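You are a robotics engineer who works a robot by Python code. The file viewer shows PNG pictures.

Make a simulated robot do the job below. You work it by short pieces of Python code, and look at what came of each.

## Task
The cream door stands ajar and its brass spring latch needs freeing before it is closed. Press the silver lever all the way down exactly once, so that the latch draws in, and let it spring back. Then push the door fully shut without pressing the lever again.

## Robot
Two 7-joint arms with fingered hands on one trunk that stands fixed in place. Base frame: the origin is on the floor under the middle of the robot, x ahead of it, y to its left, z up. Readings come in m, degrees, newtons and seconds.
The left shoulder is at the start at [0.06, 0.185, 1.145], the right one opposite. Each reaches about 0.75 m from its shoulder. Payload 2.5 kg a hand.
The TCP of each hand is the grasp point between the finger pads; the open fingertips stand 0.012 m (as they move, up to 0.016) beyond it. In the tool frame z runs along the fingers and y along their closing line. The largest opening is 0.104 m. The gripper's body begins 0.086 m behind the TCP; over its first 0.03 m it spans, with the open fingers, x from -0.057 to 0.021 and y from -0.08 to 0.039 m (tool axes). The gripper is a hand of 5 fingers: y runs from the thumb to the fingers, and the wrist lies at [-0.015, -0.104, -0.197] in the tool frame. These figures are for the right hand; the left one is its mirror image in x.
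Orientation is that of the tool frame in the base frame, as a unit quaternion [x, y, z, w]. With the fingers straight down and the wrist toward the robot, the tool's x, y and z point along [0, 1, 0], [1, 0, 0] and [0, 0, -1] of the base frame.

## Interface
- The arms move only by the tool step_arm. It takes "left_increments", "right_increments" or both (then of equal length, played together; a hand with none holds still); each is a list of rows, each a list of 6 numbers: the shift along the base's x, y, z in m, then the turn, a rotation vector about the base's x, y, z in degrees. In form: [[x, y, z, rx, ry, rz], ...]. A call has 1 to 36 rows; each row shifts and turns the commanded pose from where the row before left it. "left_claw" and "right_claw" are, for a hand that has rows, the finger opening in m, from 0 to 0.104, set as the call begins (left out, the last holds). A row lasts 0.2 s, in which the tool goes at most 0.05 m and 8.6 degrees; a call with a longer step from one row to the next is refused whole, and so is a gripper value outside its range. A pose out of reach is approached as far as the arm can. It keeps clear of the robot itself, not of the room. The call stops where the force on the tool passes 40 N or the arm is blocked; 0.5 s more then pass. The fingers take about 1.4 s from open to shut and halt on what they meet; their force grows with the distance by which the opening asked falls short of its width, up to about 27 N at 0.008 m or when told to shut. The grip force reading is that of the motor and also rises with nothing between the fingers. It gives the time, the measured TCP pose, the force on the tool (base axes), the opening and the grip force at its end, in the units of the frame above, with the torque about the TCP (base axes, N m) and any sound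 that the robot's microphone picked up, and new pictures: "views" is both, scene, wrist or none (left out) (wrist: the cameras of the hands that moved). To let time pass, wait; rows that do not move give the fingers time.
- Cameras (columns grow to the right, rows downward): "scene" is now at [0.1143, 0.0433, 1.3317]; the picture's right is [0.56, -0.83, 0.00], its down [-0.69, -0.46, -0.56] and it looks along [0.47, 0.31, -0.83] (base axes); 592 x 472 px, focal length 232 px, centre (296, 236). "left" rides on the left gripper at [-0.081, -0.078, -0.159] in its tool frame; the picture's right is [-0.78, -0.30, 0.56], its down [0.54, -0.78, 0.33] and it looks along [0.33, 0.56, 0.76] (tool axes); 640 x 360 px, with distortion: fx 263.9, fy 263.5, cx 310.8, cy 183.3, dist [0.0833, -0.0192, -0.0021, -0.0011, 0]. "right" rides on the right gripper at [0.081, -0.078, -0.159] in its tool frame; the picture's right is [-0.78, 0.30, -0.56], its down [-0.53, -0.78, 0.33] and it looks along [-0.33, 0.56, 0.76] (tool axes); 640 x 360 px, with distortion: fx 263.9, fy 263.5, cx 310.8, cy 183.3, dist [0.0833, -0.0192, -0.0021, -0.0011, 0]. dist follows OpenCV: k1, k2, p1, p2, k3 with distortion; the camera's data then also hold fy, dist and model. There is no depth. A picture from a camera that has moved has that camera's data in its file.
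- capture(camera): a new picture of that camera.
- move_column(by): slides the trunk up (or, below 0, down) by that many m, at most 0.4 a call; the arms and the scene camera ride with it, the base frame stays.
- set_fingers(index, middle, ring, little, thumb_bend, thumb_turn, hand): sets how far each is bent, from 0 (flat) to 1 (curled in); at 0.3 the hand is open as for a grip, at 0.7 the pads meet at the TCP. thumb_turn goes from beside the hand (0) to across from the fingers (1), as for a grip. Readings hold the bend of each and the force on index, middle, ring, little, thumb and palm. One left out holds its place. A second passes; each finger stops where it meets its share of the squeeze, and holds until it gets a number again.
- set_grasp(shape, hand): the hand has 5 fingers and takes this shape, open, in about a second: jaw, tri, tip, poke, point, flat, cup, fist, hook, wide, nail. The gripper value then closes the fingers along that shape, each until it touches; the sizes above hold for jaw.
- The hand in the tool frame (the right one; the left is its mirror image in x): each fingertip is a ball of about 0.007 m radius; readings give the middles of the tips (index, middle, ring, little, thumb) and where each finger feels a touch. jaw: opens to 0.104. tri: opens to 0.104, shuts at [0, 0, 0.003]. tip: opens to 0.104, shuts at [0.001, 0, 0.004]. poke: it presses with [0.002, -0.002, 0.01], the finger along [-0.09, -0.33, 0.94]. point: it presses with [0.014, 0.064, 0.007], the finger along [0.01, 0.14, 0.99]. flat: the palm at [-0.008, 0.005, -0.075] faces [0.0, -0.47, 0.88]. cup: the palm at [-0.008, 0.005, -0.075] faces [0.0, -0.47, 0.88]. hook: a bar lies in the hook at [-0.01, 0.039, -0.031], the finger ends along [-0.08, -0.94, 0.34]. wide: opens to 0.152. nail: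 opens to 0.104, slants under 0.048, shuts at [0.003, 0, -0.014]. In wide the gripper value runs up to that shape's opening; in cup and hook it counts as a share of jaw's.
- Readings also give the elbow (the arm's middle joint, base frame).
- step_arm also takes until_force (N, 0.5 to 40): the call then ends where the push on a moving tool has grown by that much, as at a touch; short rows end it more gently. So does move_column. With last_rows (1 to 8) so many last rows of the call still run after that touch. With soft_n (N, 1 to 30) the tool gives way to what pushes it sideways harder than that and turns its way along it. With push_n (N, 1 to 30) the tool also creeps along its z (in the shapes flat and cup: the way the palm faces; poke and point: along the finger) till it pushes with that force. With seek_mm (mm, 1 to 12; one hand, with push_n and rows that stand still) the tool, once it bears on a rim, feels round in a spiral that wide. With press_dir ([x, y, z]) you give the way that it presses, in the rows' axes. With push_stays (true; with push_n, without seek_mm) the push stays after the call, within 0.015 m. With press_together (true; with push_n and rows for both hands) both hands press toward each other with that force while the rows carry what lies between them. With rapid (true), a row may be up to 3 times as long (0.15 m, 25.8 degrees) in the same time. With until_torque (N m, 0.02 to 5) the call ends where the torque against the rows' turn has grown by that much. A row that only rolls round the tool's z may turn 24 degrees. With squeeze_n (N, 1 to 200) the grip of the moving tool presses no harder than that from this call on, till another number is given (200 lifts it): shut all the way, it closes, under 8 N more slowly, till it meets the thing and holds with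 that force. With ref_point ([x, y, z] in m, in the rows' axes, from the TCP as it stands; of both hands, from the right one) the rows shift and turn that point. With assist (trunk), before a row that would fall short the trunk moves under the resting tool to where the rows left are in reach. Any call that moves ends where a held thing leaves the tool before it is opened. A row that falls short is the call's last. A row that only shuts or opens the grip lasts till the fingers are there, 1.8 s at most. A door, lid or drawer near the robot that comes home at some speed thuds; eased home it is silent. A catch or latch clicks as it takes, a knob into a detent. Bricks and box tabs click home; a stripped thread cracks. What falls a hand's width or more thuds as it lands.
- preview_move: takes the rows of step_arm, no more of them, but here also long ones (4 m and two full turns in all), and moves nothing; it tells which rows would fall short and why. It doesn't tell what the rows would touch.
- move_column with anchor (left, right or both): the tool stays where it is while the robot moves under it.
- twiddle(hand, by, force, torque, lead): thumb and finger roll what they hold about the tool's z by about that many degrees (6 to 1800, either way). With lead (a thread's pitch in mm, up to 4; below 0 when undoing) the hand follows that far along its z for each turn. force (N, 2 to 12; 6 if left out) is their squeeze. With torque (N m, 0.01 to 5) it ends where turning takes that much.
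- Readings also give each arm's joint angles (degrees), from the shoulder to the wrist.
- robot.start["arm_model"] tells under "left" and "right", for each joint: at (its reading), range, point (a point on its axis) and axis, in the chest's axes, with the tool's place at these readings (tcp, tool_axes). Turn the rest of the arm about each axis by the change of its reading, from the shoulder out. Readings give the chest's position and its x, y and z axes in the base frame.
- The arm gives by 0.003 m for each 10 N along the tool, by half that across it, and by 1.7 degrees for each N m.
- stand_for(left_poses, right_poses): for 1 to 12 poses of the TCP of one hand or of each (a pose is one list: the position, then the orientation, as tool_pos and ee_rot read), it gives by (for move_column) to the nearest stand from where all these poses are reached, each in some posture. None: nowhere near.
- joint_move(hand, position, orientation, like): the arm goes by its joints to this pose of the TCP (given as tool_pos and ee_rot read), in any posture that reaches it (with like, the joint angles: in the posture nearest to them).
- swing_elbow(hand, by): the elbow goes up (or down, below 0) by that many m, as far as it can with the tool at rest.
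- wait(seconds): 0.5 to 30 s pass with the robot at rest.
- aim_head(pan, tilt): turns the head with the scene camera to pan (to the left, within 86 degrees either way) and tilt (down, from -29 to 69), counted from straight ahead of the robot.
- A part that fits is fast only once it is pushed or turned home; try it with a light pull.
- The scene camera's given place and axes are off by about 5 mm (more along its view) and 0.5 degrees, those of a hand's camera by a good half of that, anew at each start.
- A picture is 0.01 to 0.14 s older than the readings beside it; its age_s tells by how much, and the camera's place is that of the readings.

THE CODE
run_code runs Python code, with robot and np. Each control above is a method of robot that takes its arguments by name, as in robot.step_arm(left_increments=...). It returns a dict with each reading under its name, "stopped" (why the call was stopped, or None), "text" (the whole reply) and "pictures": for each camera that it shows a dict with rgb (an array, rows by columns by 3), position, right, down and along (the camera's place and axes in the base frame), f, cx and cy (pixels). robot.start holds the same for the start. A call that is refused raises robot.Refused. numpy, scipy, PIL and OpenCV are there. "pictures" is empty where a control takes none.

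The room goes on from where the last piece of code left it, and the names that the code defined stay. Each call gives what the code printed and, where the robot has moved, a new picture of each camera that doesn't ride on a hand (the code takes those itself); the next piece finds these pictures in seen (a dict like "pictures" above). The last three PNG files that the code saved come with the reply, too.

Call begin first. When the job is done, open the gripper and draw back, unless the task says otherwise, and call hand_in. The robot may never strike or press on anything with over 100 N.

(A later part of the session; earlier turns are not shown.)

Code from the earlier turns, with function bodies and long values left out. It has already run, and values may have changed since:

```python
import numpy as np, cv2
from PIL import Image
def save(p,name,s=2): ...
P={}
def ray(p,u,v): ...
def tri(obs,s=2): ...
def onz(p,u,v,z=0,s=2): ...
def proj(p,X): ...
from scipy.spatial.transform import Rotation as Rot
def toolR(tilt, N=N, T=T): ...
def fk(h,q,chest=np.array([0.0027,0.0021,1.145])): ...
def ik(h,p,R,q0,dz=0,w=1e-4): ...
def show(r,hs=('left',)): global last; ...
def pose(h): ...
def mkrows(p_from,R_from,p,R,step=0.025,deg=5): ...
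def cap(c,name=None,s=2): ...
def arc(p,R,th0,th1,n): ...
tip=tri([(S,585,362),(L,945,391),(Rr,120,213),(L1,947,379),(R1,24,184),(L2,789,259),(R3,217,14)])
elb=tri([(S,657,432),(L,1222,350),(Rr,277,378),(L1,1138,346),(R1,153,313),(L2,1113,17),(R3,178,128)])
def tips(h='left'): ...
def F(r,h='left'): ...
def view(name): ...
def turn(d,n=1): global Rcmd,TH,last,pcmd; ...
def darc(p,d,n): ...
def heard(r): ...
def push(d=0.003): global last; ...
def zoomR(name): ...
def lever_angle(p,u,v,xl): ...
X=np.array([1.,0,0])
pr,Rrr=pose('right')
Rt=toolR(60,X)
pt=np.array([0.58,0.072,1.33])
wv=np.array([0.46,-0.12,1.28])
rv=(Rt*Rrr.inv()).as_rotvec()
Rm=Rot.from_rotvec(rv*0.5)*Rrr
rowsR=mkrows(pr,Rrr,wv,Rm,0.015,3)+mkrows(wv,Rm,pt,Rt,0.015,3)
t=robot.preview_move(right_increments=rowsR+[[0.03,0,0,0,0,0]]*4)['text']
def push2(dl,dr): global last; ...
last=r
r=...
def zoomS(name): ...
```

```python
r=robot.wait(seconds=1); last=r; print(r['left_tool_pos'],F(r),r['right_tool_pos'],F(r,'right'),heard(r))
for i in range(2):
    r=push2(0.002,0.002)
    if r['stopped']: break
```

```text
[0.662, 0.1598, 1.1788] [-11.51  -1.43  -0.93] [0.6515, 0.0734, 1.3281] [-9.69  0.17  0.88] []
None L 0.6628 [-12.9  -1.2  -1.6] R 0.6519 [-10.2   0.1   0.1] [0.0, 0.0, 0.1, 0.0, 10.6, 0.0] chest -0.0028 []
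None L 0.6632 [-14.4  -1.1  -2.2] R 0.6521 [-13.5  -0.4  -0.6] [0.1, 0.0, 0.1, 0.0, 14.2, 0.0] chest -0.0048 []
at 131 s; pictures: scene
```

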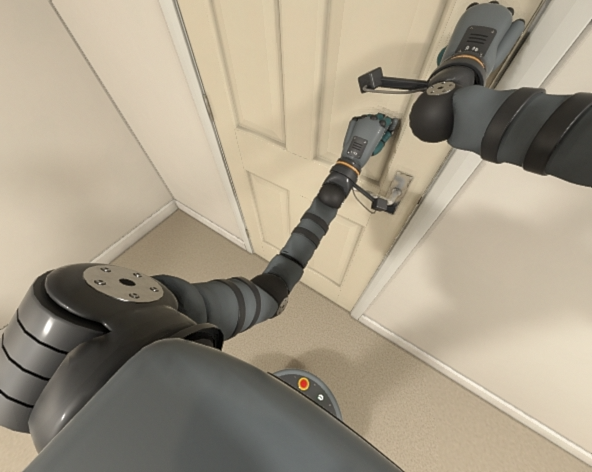

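```python
for i in range(2):
    r=push2(0.002,0.002)
    if r['stopped']: break
a=cap('scene')
rows=[[-0.003,0,0,0,0,0]]*8+[[-0.01,0,0,0,0,0]]*8
t=robot.preview_move(left_increments=rows,right_increments=rows)['text'];print(t)
if t.startswith('every'):
    r=robot.step_arm(left_increments=rows,right_increments=rows); show(r,('left','right')); print(heard(r))
    zoomS('s22');cap('right','right22');cap('left','left22')
```

```text
None L 0.663 [-17.3  -0.3  -3.5] R 0.6518 [-18.2  -2.2  -2.8] [0.0, 0.0, 0.0, 0.0, 18.5, 0.0] chest -0.006 []
None L 0.6631 [-21.2   0.7  -4.9] R 0.6521 [-22.   -3.7  -4.3] [0.0, 0.0, 0.1, 0.0, 23.3, 0.1] chest -0.0098 []
every row is in reach
left fingertips at the last pose, as now bent (base frame): [[0.514, 0.156, 1.178], [0.515, 0.171, 1.176], [0.51, 0.186, 1.174], [0.507, 0.198, 1.175], [0.554, 0.141, 1.196]]
right fingertips at the last pose, as now bent (base frame): [[0.505, 0.076, 1.352], [0.504, 0.061, 1.351], [0.5, 0.045, 1.351], [0.496, 0.033, 1.352], [0.549, 0.089, 1.354]]
t 137.6 stopped None []
left pos [0.5734, 0.1577, 1.1747] rot [0.541, 0.525, 0.458, 0.471] F [0.1, -0.3, 0.2] Tq [-0.03, 0.0, 0.01] ff [0.0, 0.0, 0.0, 0.0, 0.0, 0.0] q [7.3, -2.1, 0.7, 103.5, 160.6, -9.0, -161.8] elb [0.1156, 0.1758, 1.027]
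right pos [0.5571, 0.0708, 1.3272] rot [0.612, 0.614, 0.354, 0.351] F [0.9, -0.1, 0.5] Tq [-0.02, 0.02, -0.02] ff [0.1, 0.0, 0.0, 0.0, 0.1, 0.1] q [120.1, 3.8, -111.0, 101.6, -159.9, 89.4, -67.6] elb [0.2984, -0.1837, 1.4248]
[]
at 138 s; pictures: scene, s22.png, right22.png, left22.png
```

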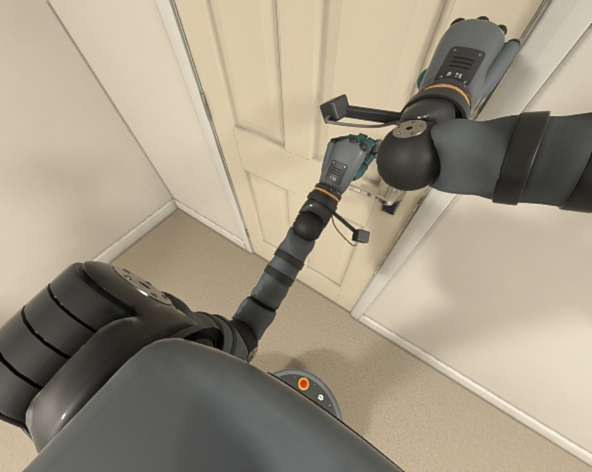

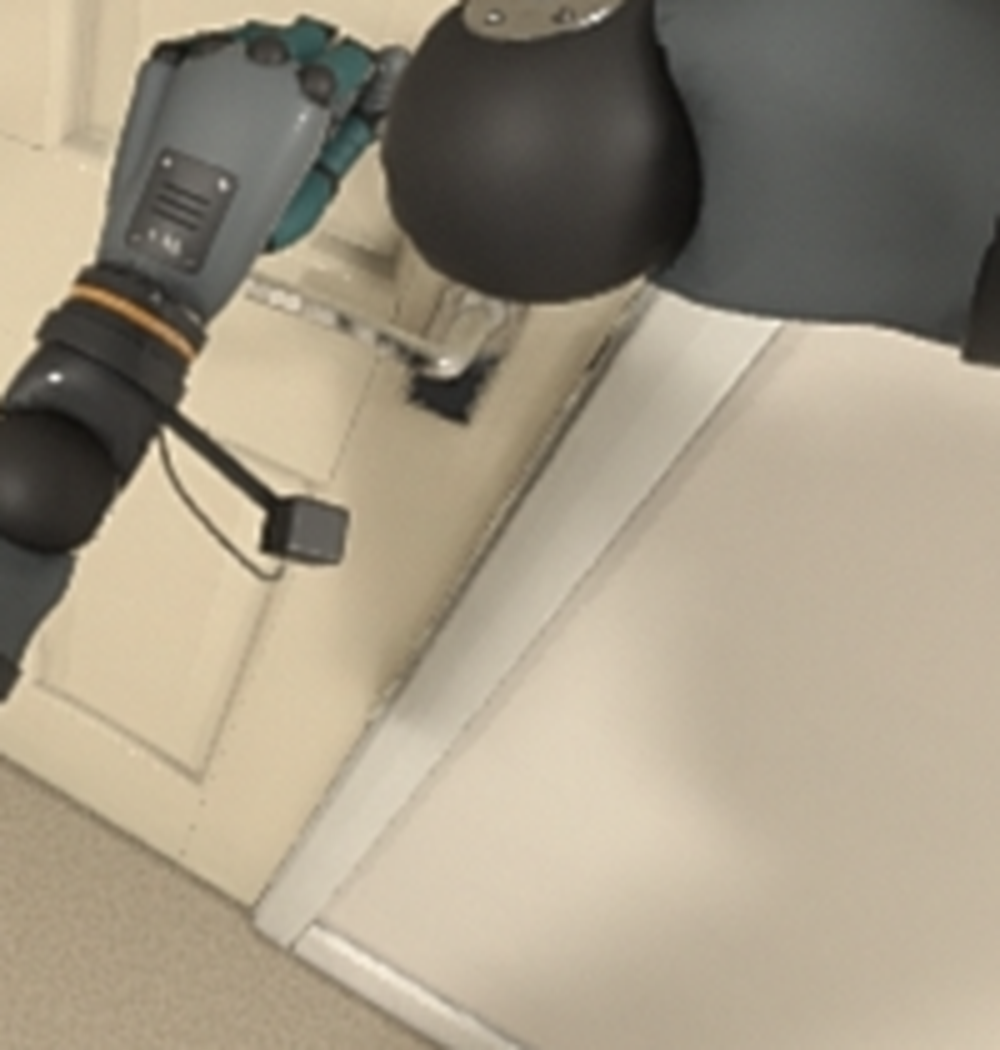

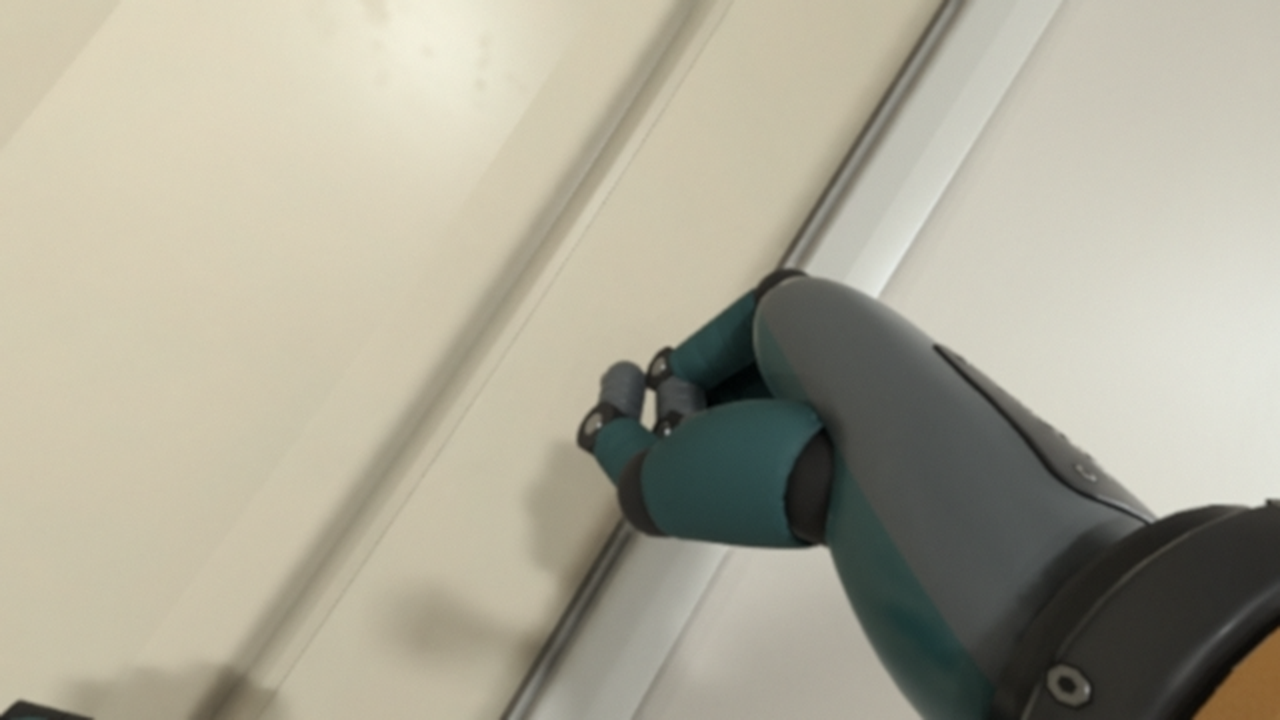

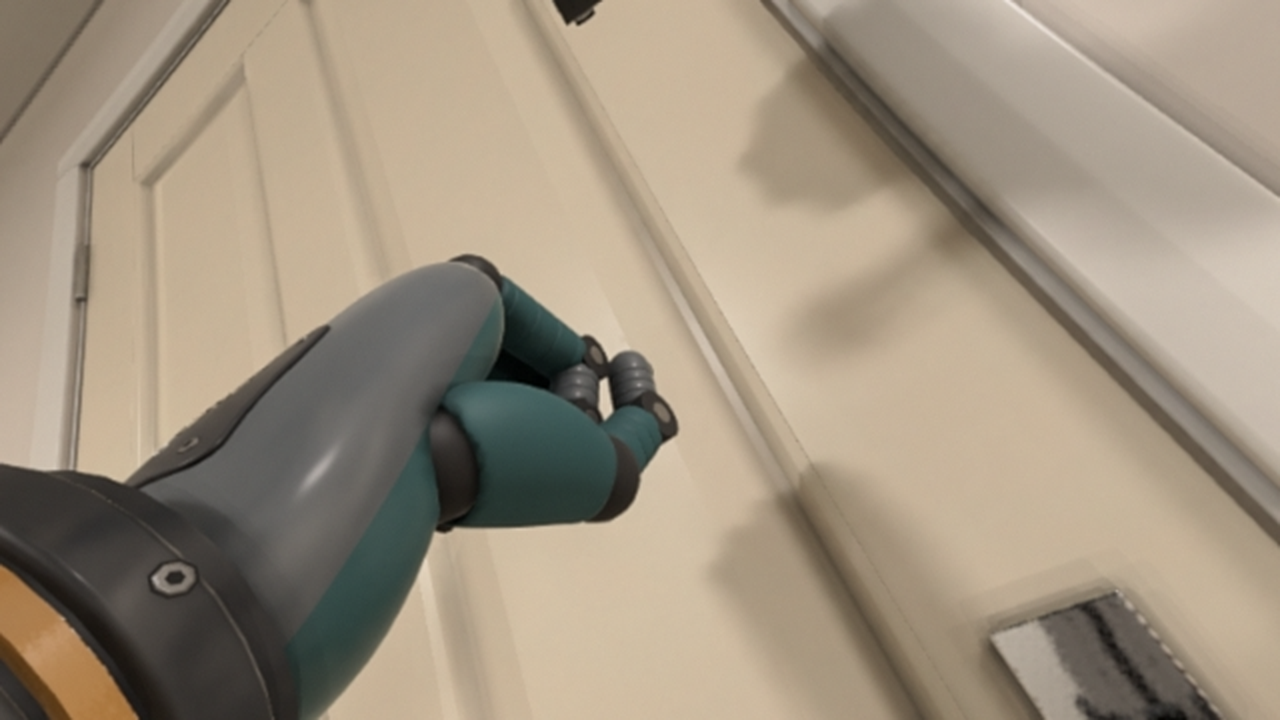

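```python
pr,Rrr=pose('right');pl,Rl=pose('left')
n=16
rowsR=[list(map(float,np.r_[(np.array([0.45,-0.12,1.28])-pr)/n,(toolR(35,X)*Rrr.inv()).as_rotvec(degrees=True)/n]))]*n
rowsL=[list(map(float,np.r_[(np.array([0.46,0.28,1.16])-pl)/n,0,0,0]))]*n
t=robot.preview_move(left_increments=rowsL,right_increments=rowsR)['text'];print(t)
if t.startswith('every'):
    r=robot.step_arm(left_increments=rowsL,right_increments=rowsR); show(r,('left','right')); print(heard(r))
    r=robot.set_grasp(shape='jaw',hand='left'); r=robot.set_grasp(shape='jaw',hand='right')
    r=robot.wait(seconds=2); last=r; print(r['left_grip_width'],r['right_grip_width'],heard(r))
    zoomS('s23');cap('right','right23');cap('left','left23')
```

```text
every row is in reach
left fingertips at the last pose, as now bent (base frame): [[0.401, 0.277, 1.164], [0.401, 0.292, 1.162], [0.396, 0.308, 1.16], [0.393, 0.32, 1.16], [0.442, 0.262, 1.18]]
right fingertips at the last pose, as now bent (base frame): [[0.413, -0.114, 1.326], [0.412, -0.129, 1.325], [0.408, -0.145, 1.327], [0.405, -0.157, 1.329], [0.454, -0.101, 1.307]]
t 141.4 stopped None []
left pos [0.4571, 0.2803, 1.1619] rot [0.542, 0.525, 0.458, 0.47] F [0.1, -0.3, 0.4] Tq [-0.01, 0.01, -0.02] ff [0.0, 0.0, 0.0, 0.0, 0.1, 0.1] q [-16.0, 9.2, 21.0, 118.1, 149.8, -20.1, -129.1] elb [0.0049, 0.2345, 1.0334]
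right pos [0.4502, -0.1215, 1.281] rot [0.674, 0.675, 0.215, 0.212] F [-0.4, -0.2, 0.8] Tq [-0.03, 0.01, -0.03] ff [0.0, 0.0, 0.1, 0.1, 0.0, 0.0] q [133.2, 51.7, -109.5, 141.2, -135.0, 79.9, -83.0] elb [0.1978, -0.385, 1.4168]
[]
0.0993 0.0983 []
at 145 s; pictures: scene, s23.png, right23.png, left23.png
```

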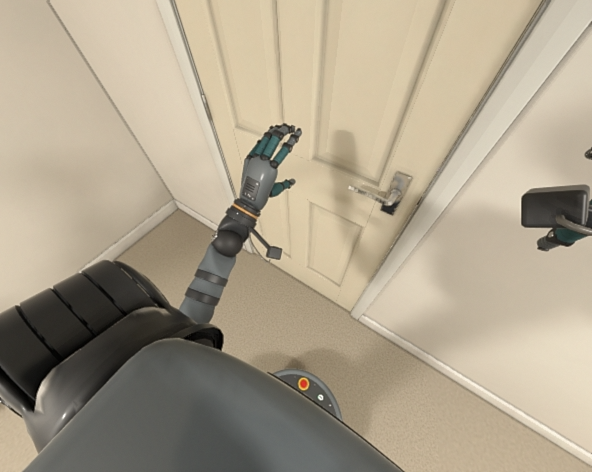

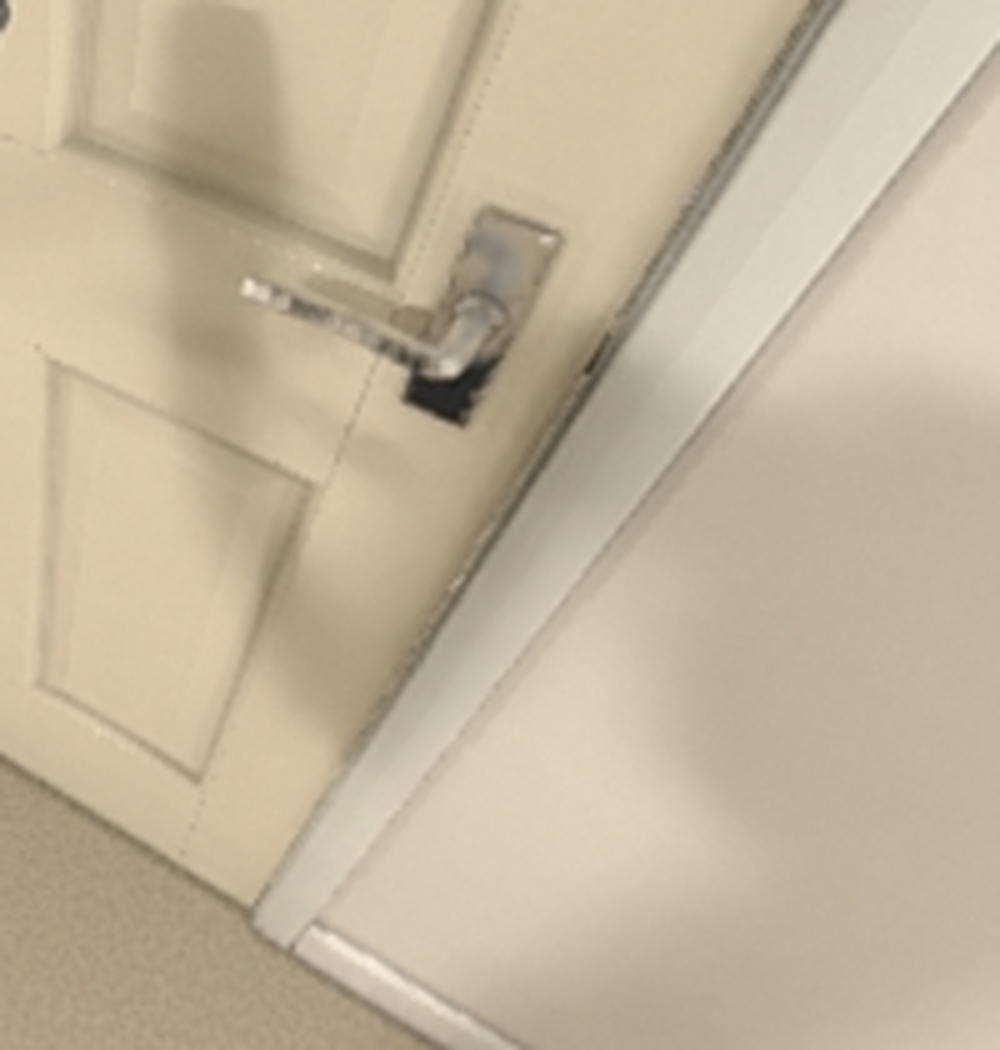

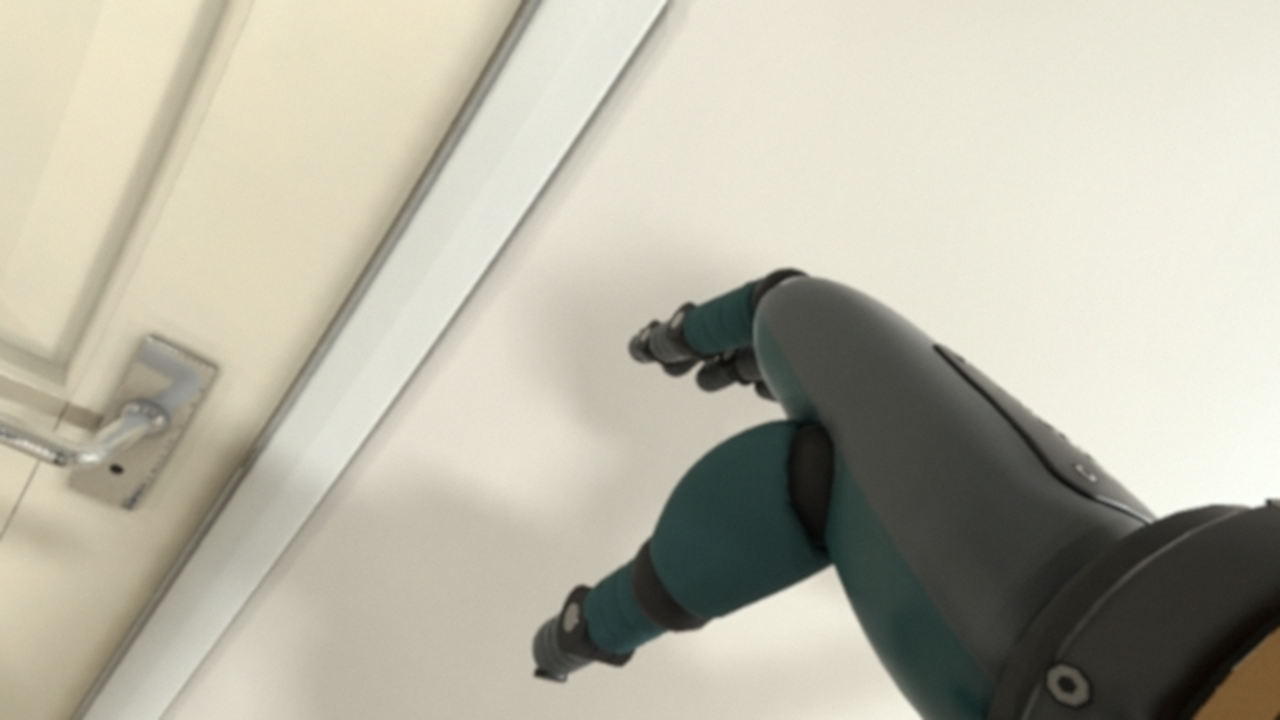

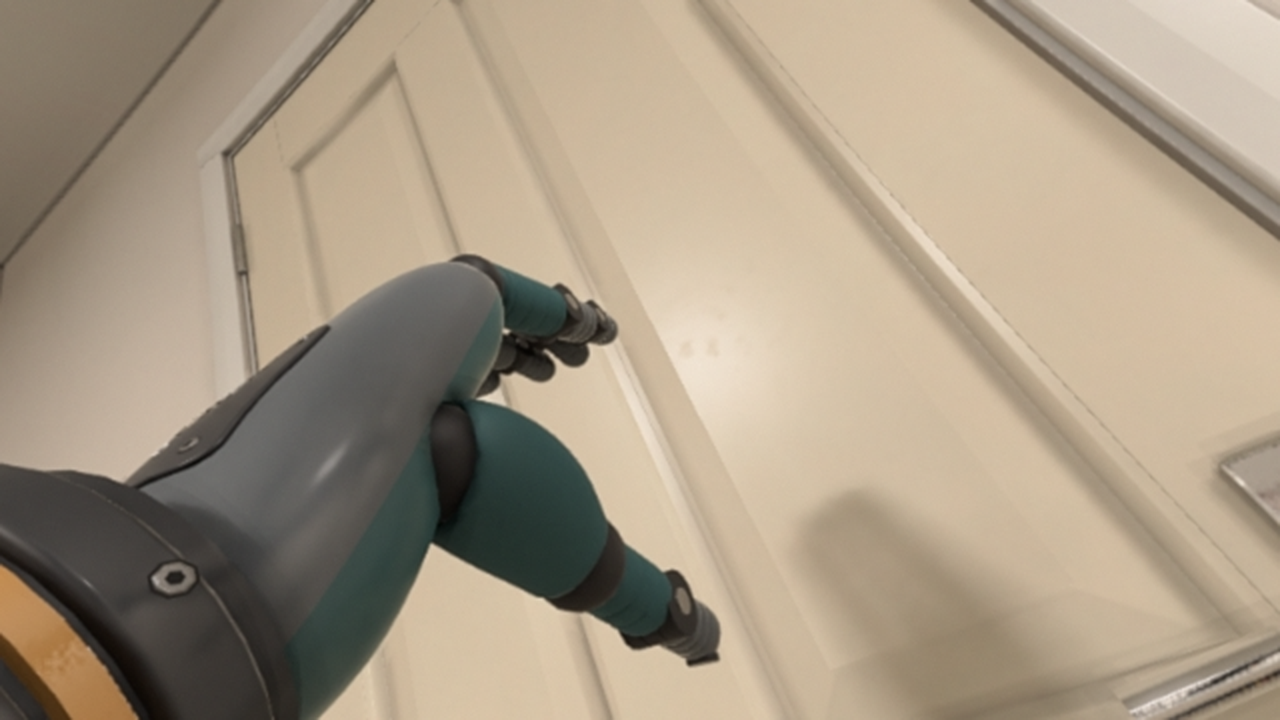

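```python
s=P['s23'];rr=P['right23'];ll=P['left23']
tp=tri([(s,300+243/5,130+288/5),(ll,1128/2,708/2)],1); el=tri([(s,300+440/5,130+368/5),(rr,76/2,458/2)],1)
print(tp,el); d=tp[0]-el[0]; print('dip',np.degrees(np.arctan2(-d[2],np.hypot(d[0],d[1]))))
tp2=lever_angle(s,300+243/5,130+288/5,el[0][0]+0.004);el2=lever_angle(s,300+440/5,130+368/5,el[0][0]);d=tp2-el2;print('dip (scene only)',np.degrees(np.arctan2(-d[2],np.hypot(d[0],d[1]))))
d=tip[0]-elb[0]; print('rest dip',np.degrees(np.arctan2(-d[2],np.hypot(d[0],d[1]))))
print('plate TR',tri([(s,300+565/5,130+235/5),(rr,219/2,369/2)],1))
```

```text
(array([0.5946, 0.1868, 1.0219]), [0.001, 0.001]) (array([0.5929, 0.0711, 1.0257]), [0.0009, 0.0009])
dip 1.880918353686276
dip (scene only) 3.8259938380524314
rest dip 4.114622125397066
plate TR (array([0.6519, 0.0481, 1.0819]), [0.0026, 0.0026])
at 145 s; pictures: none, as the robot has not moved
```

Request:
hand_in()

```text
Handed in.
```

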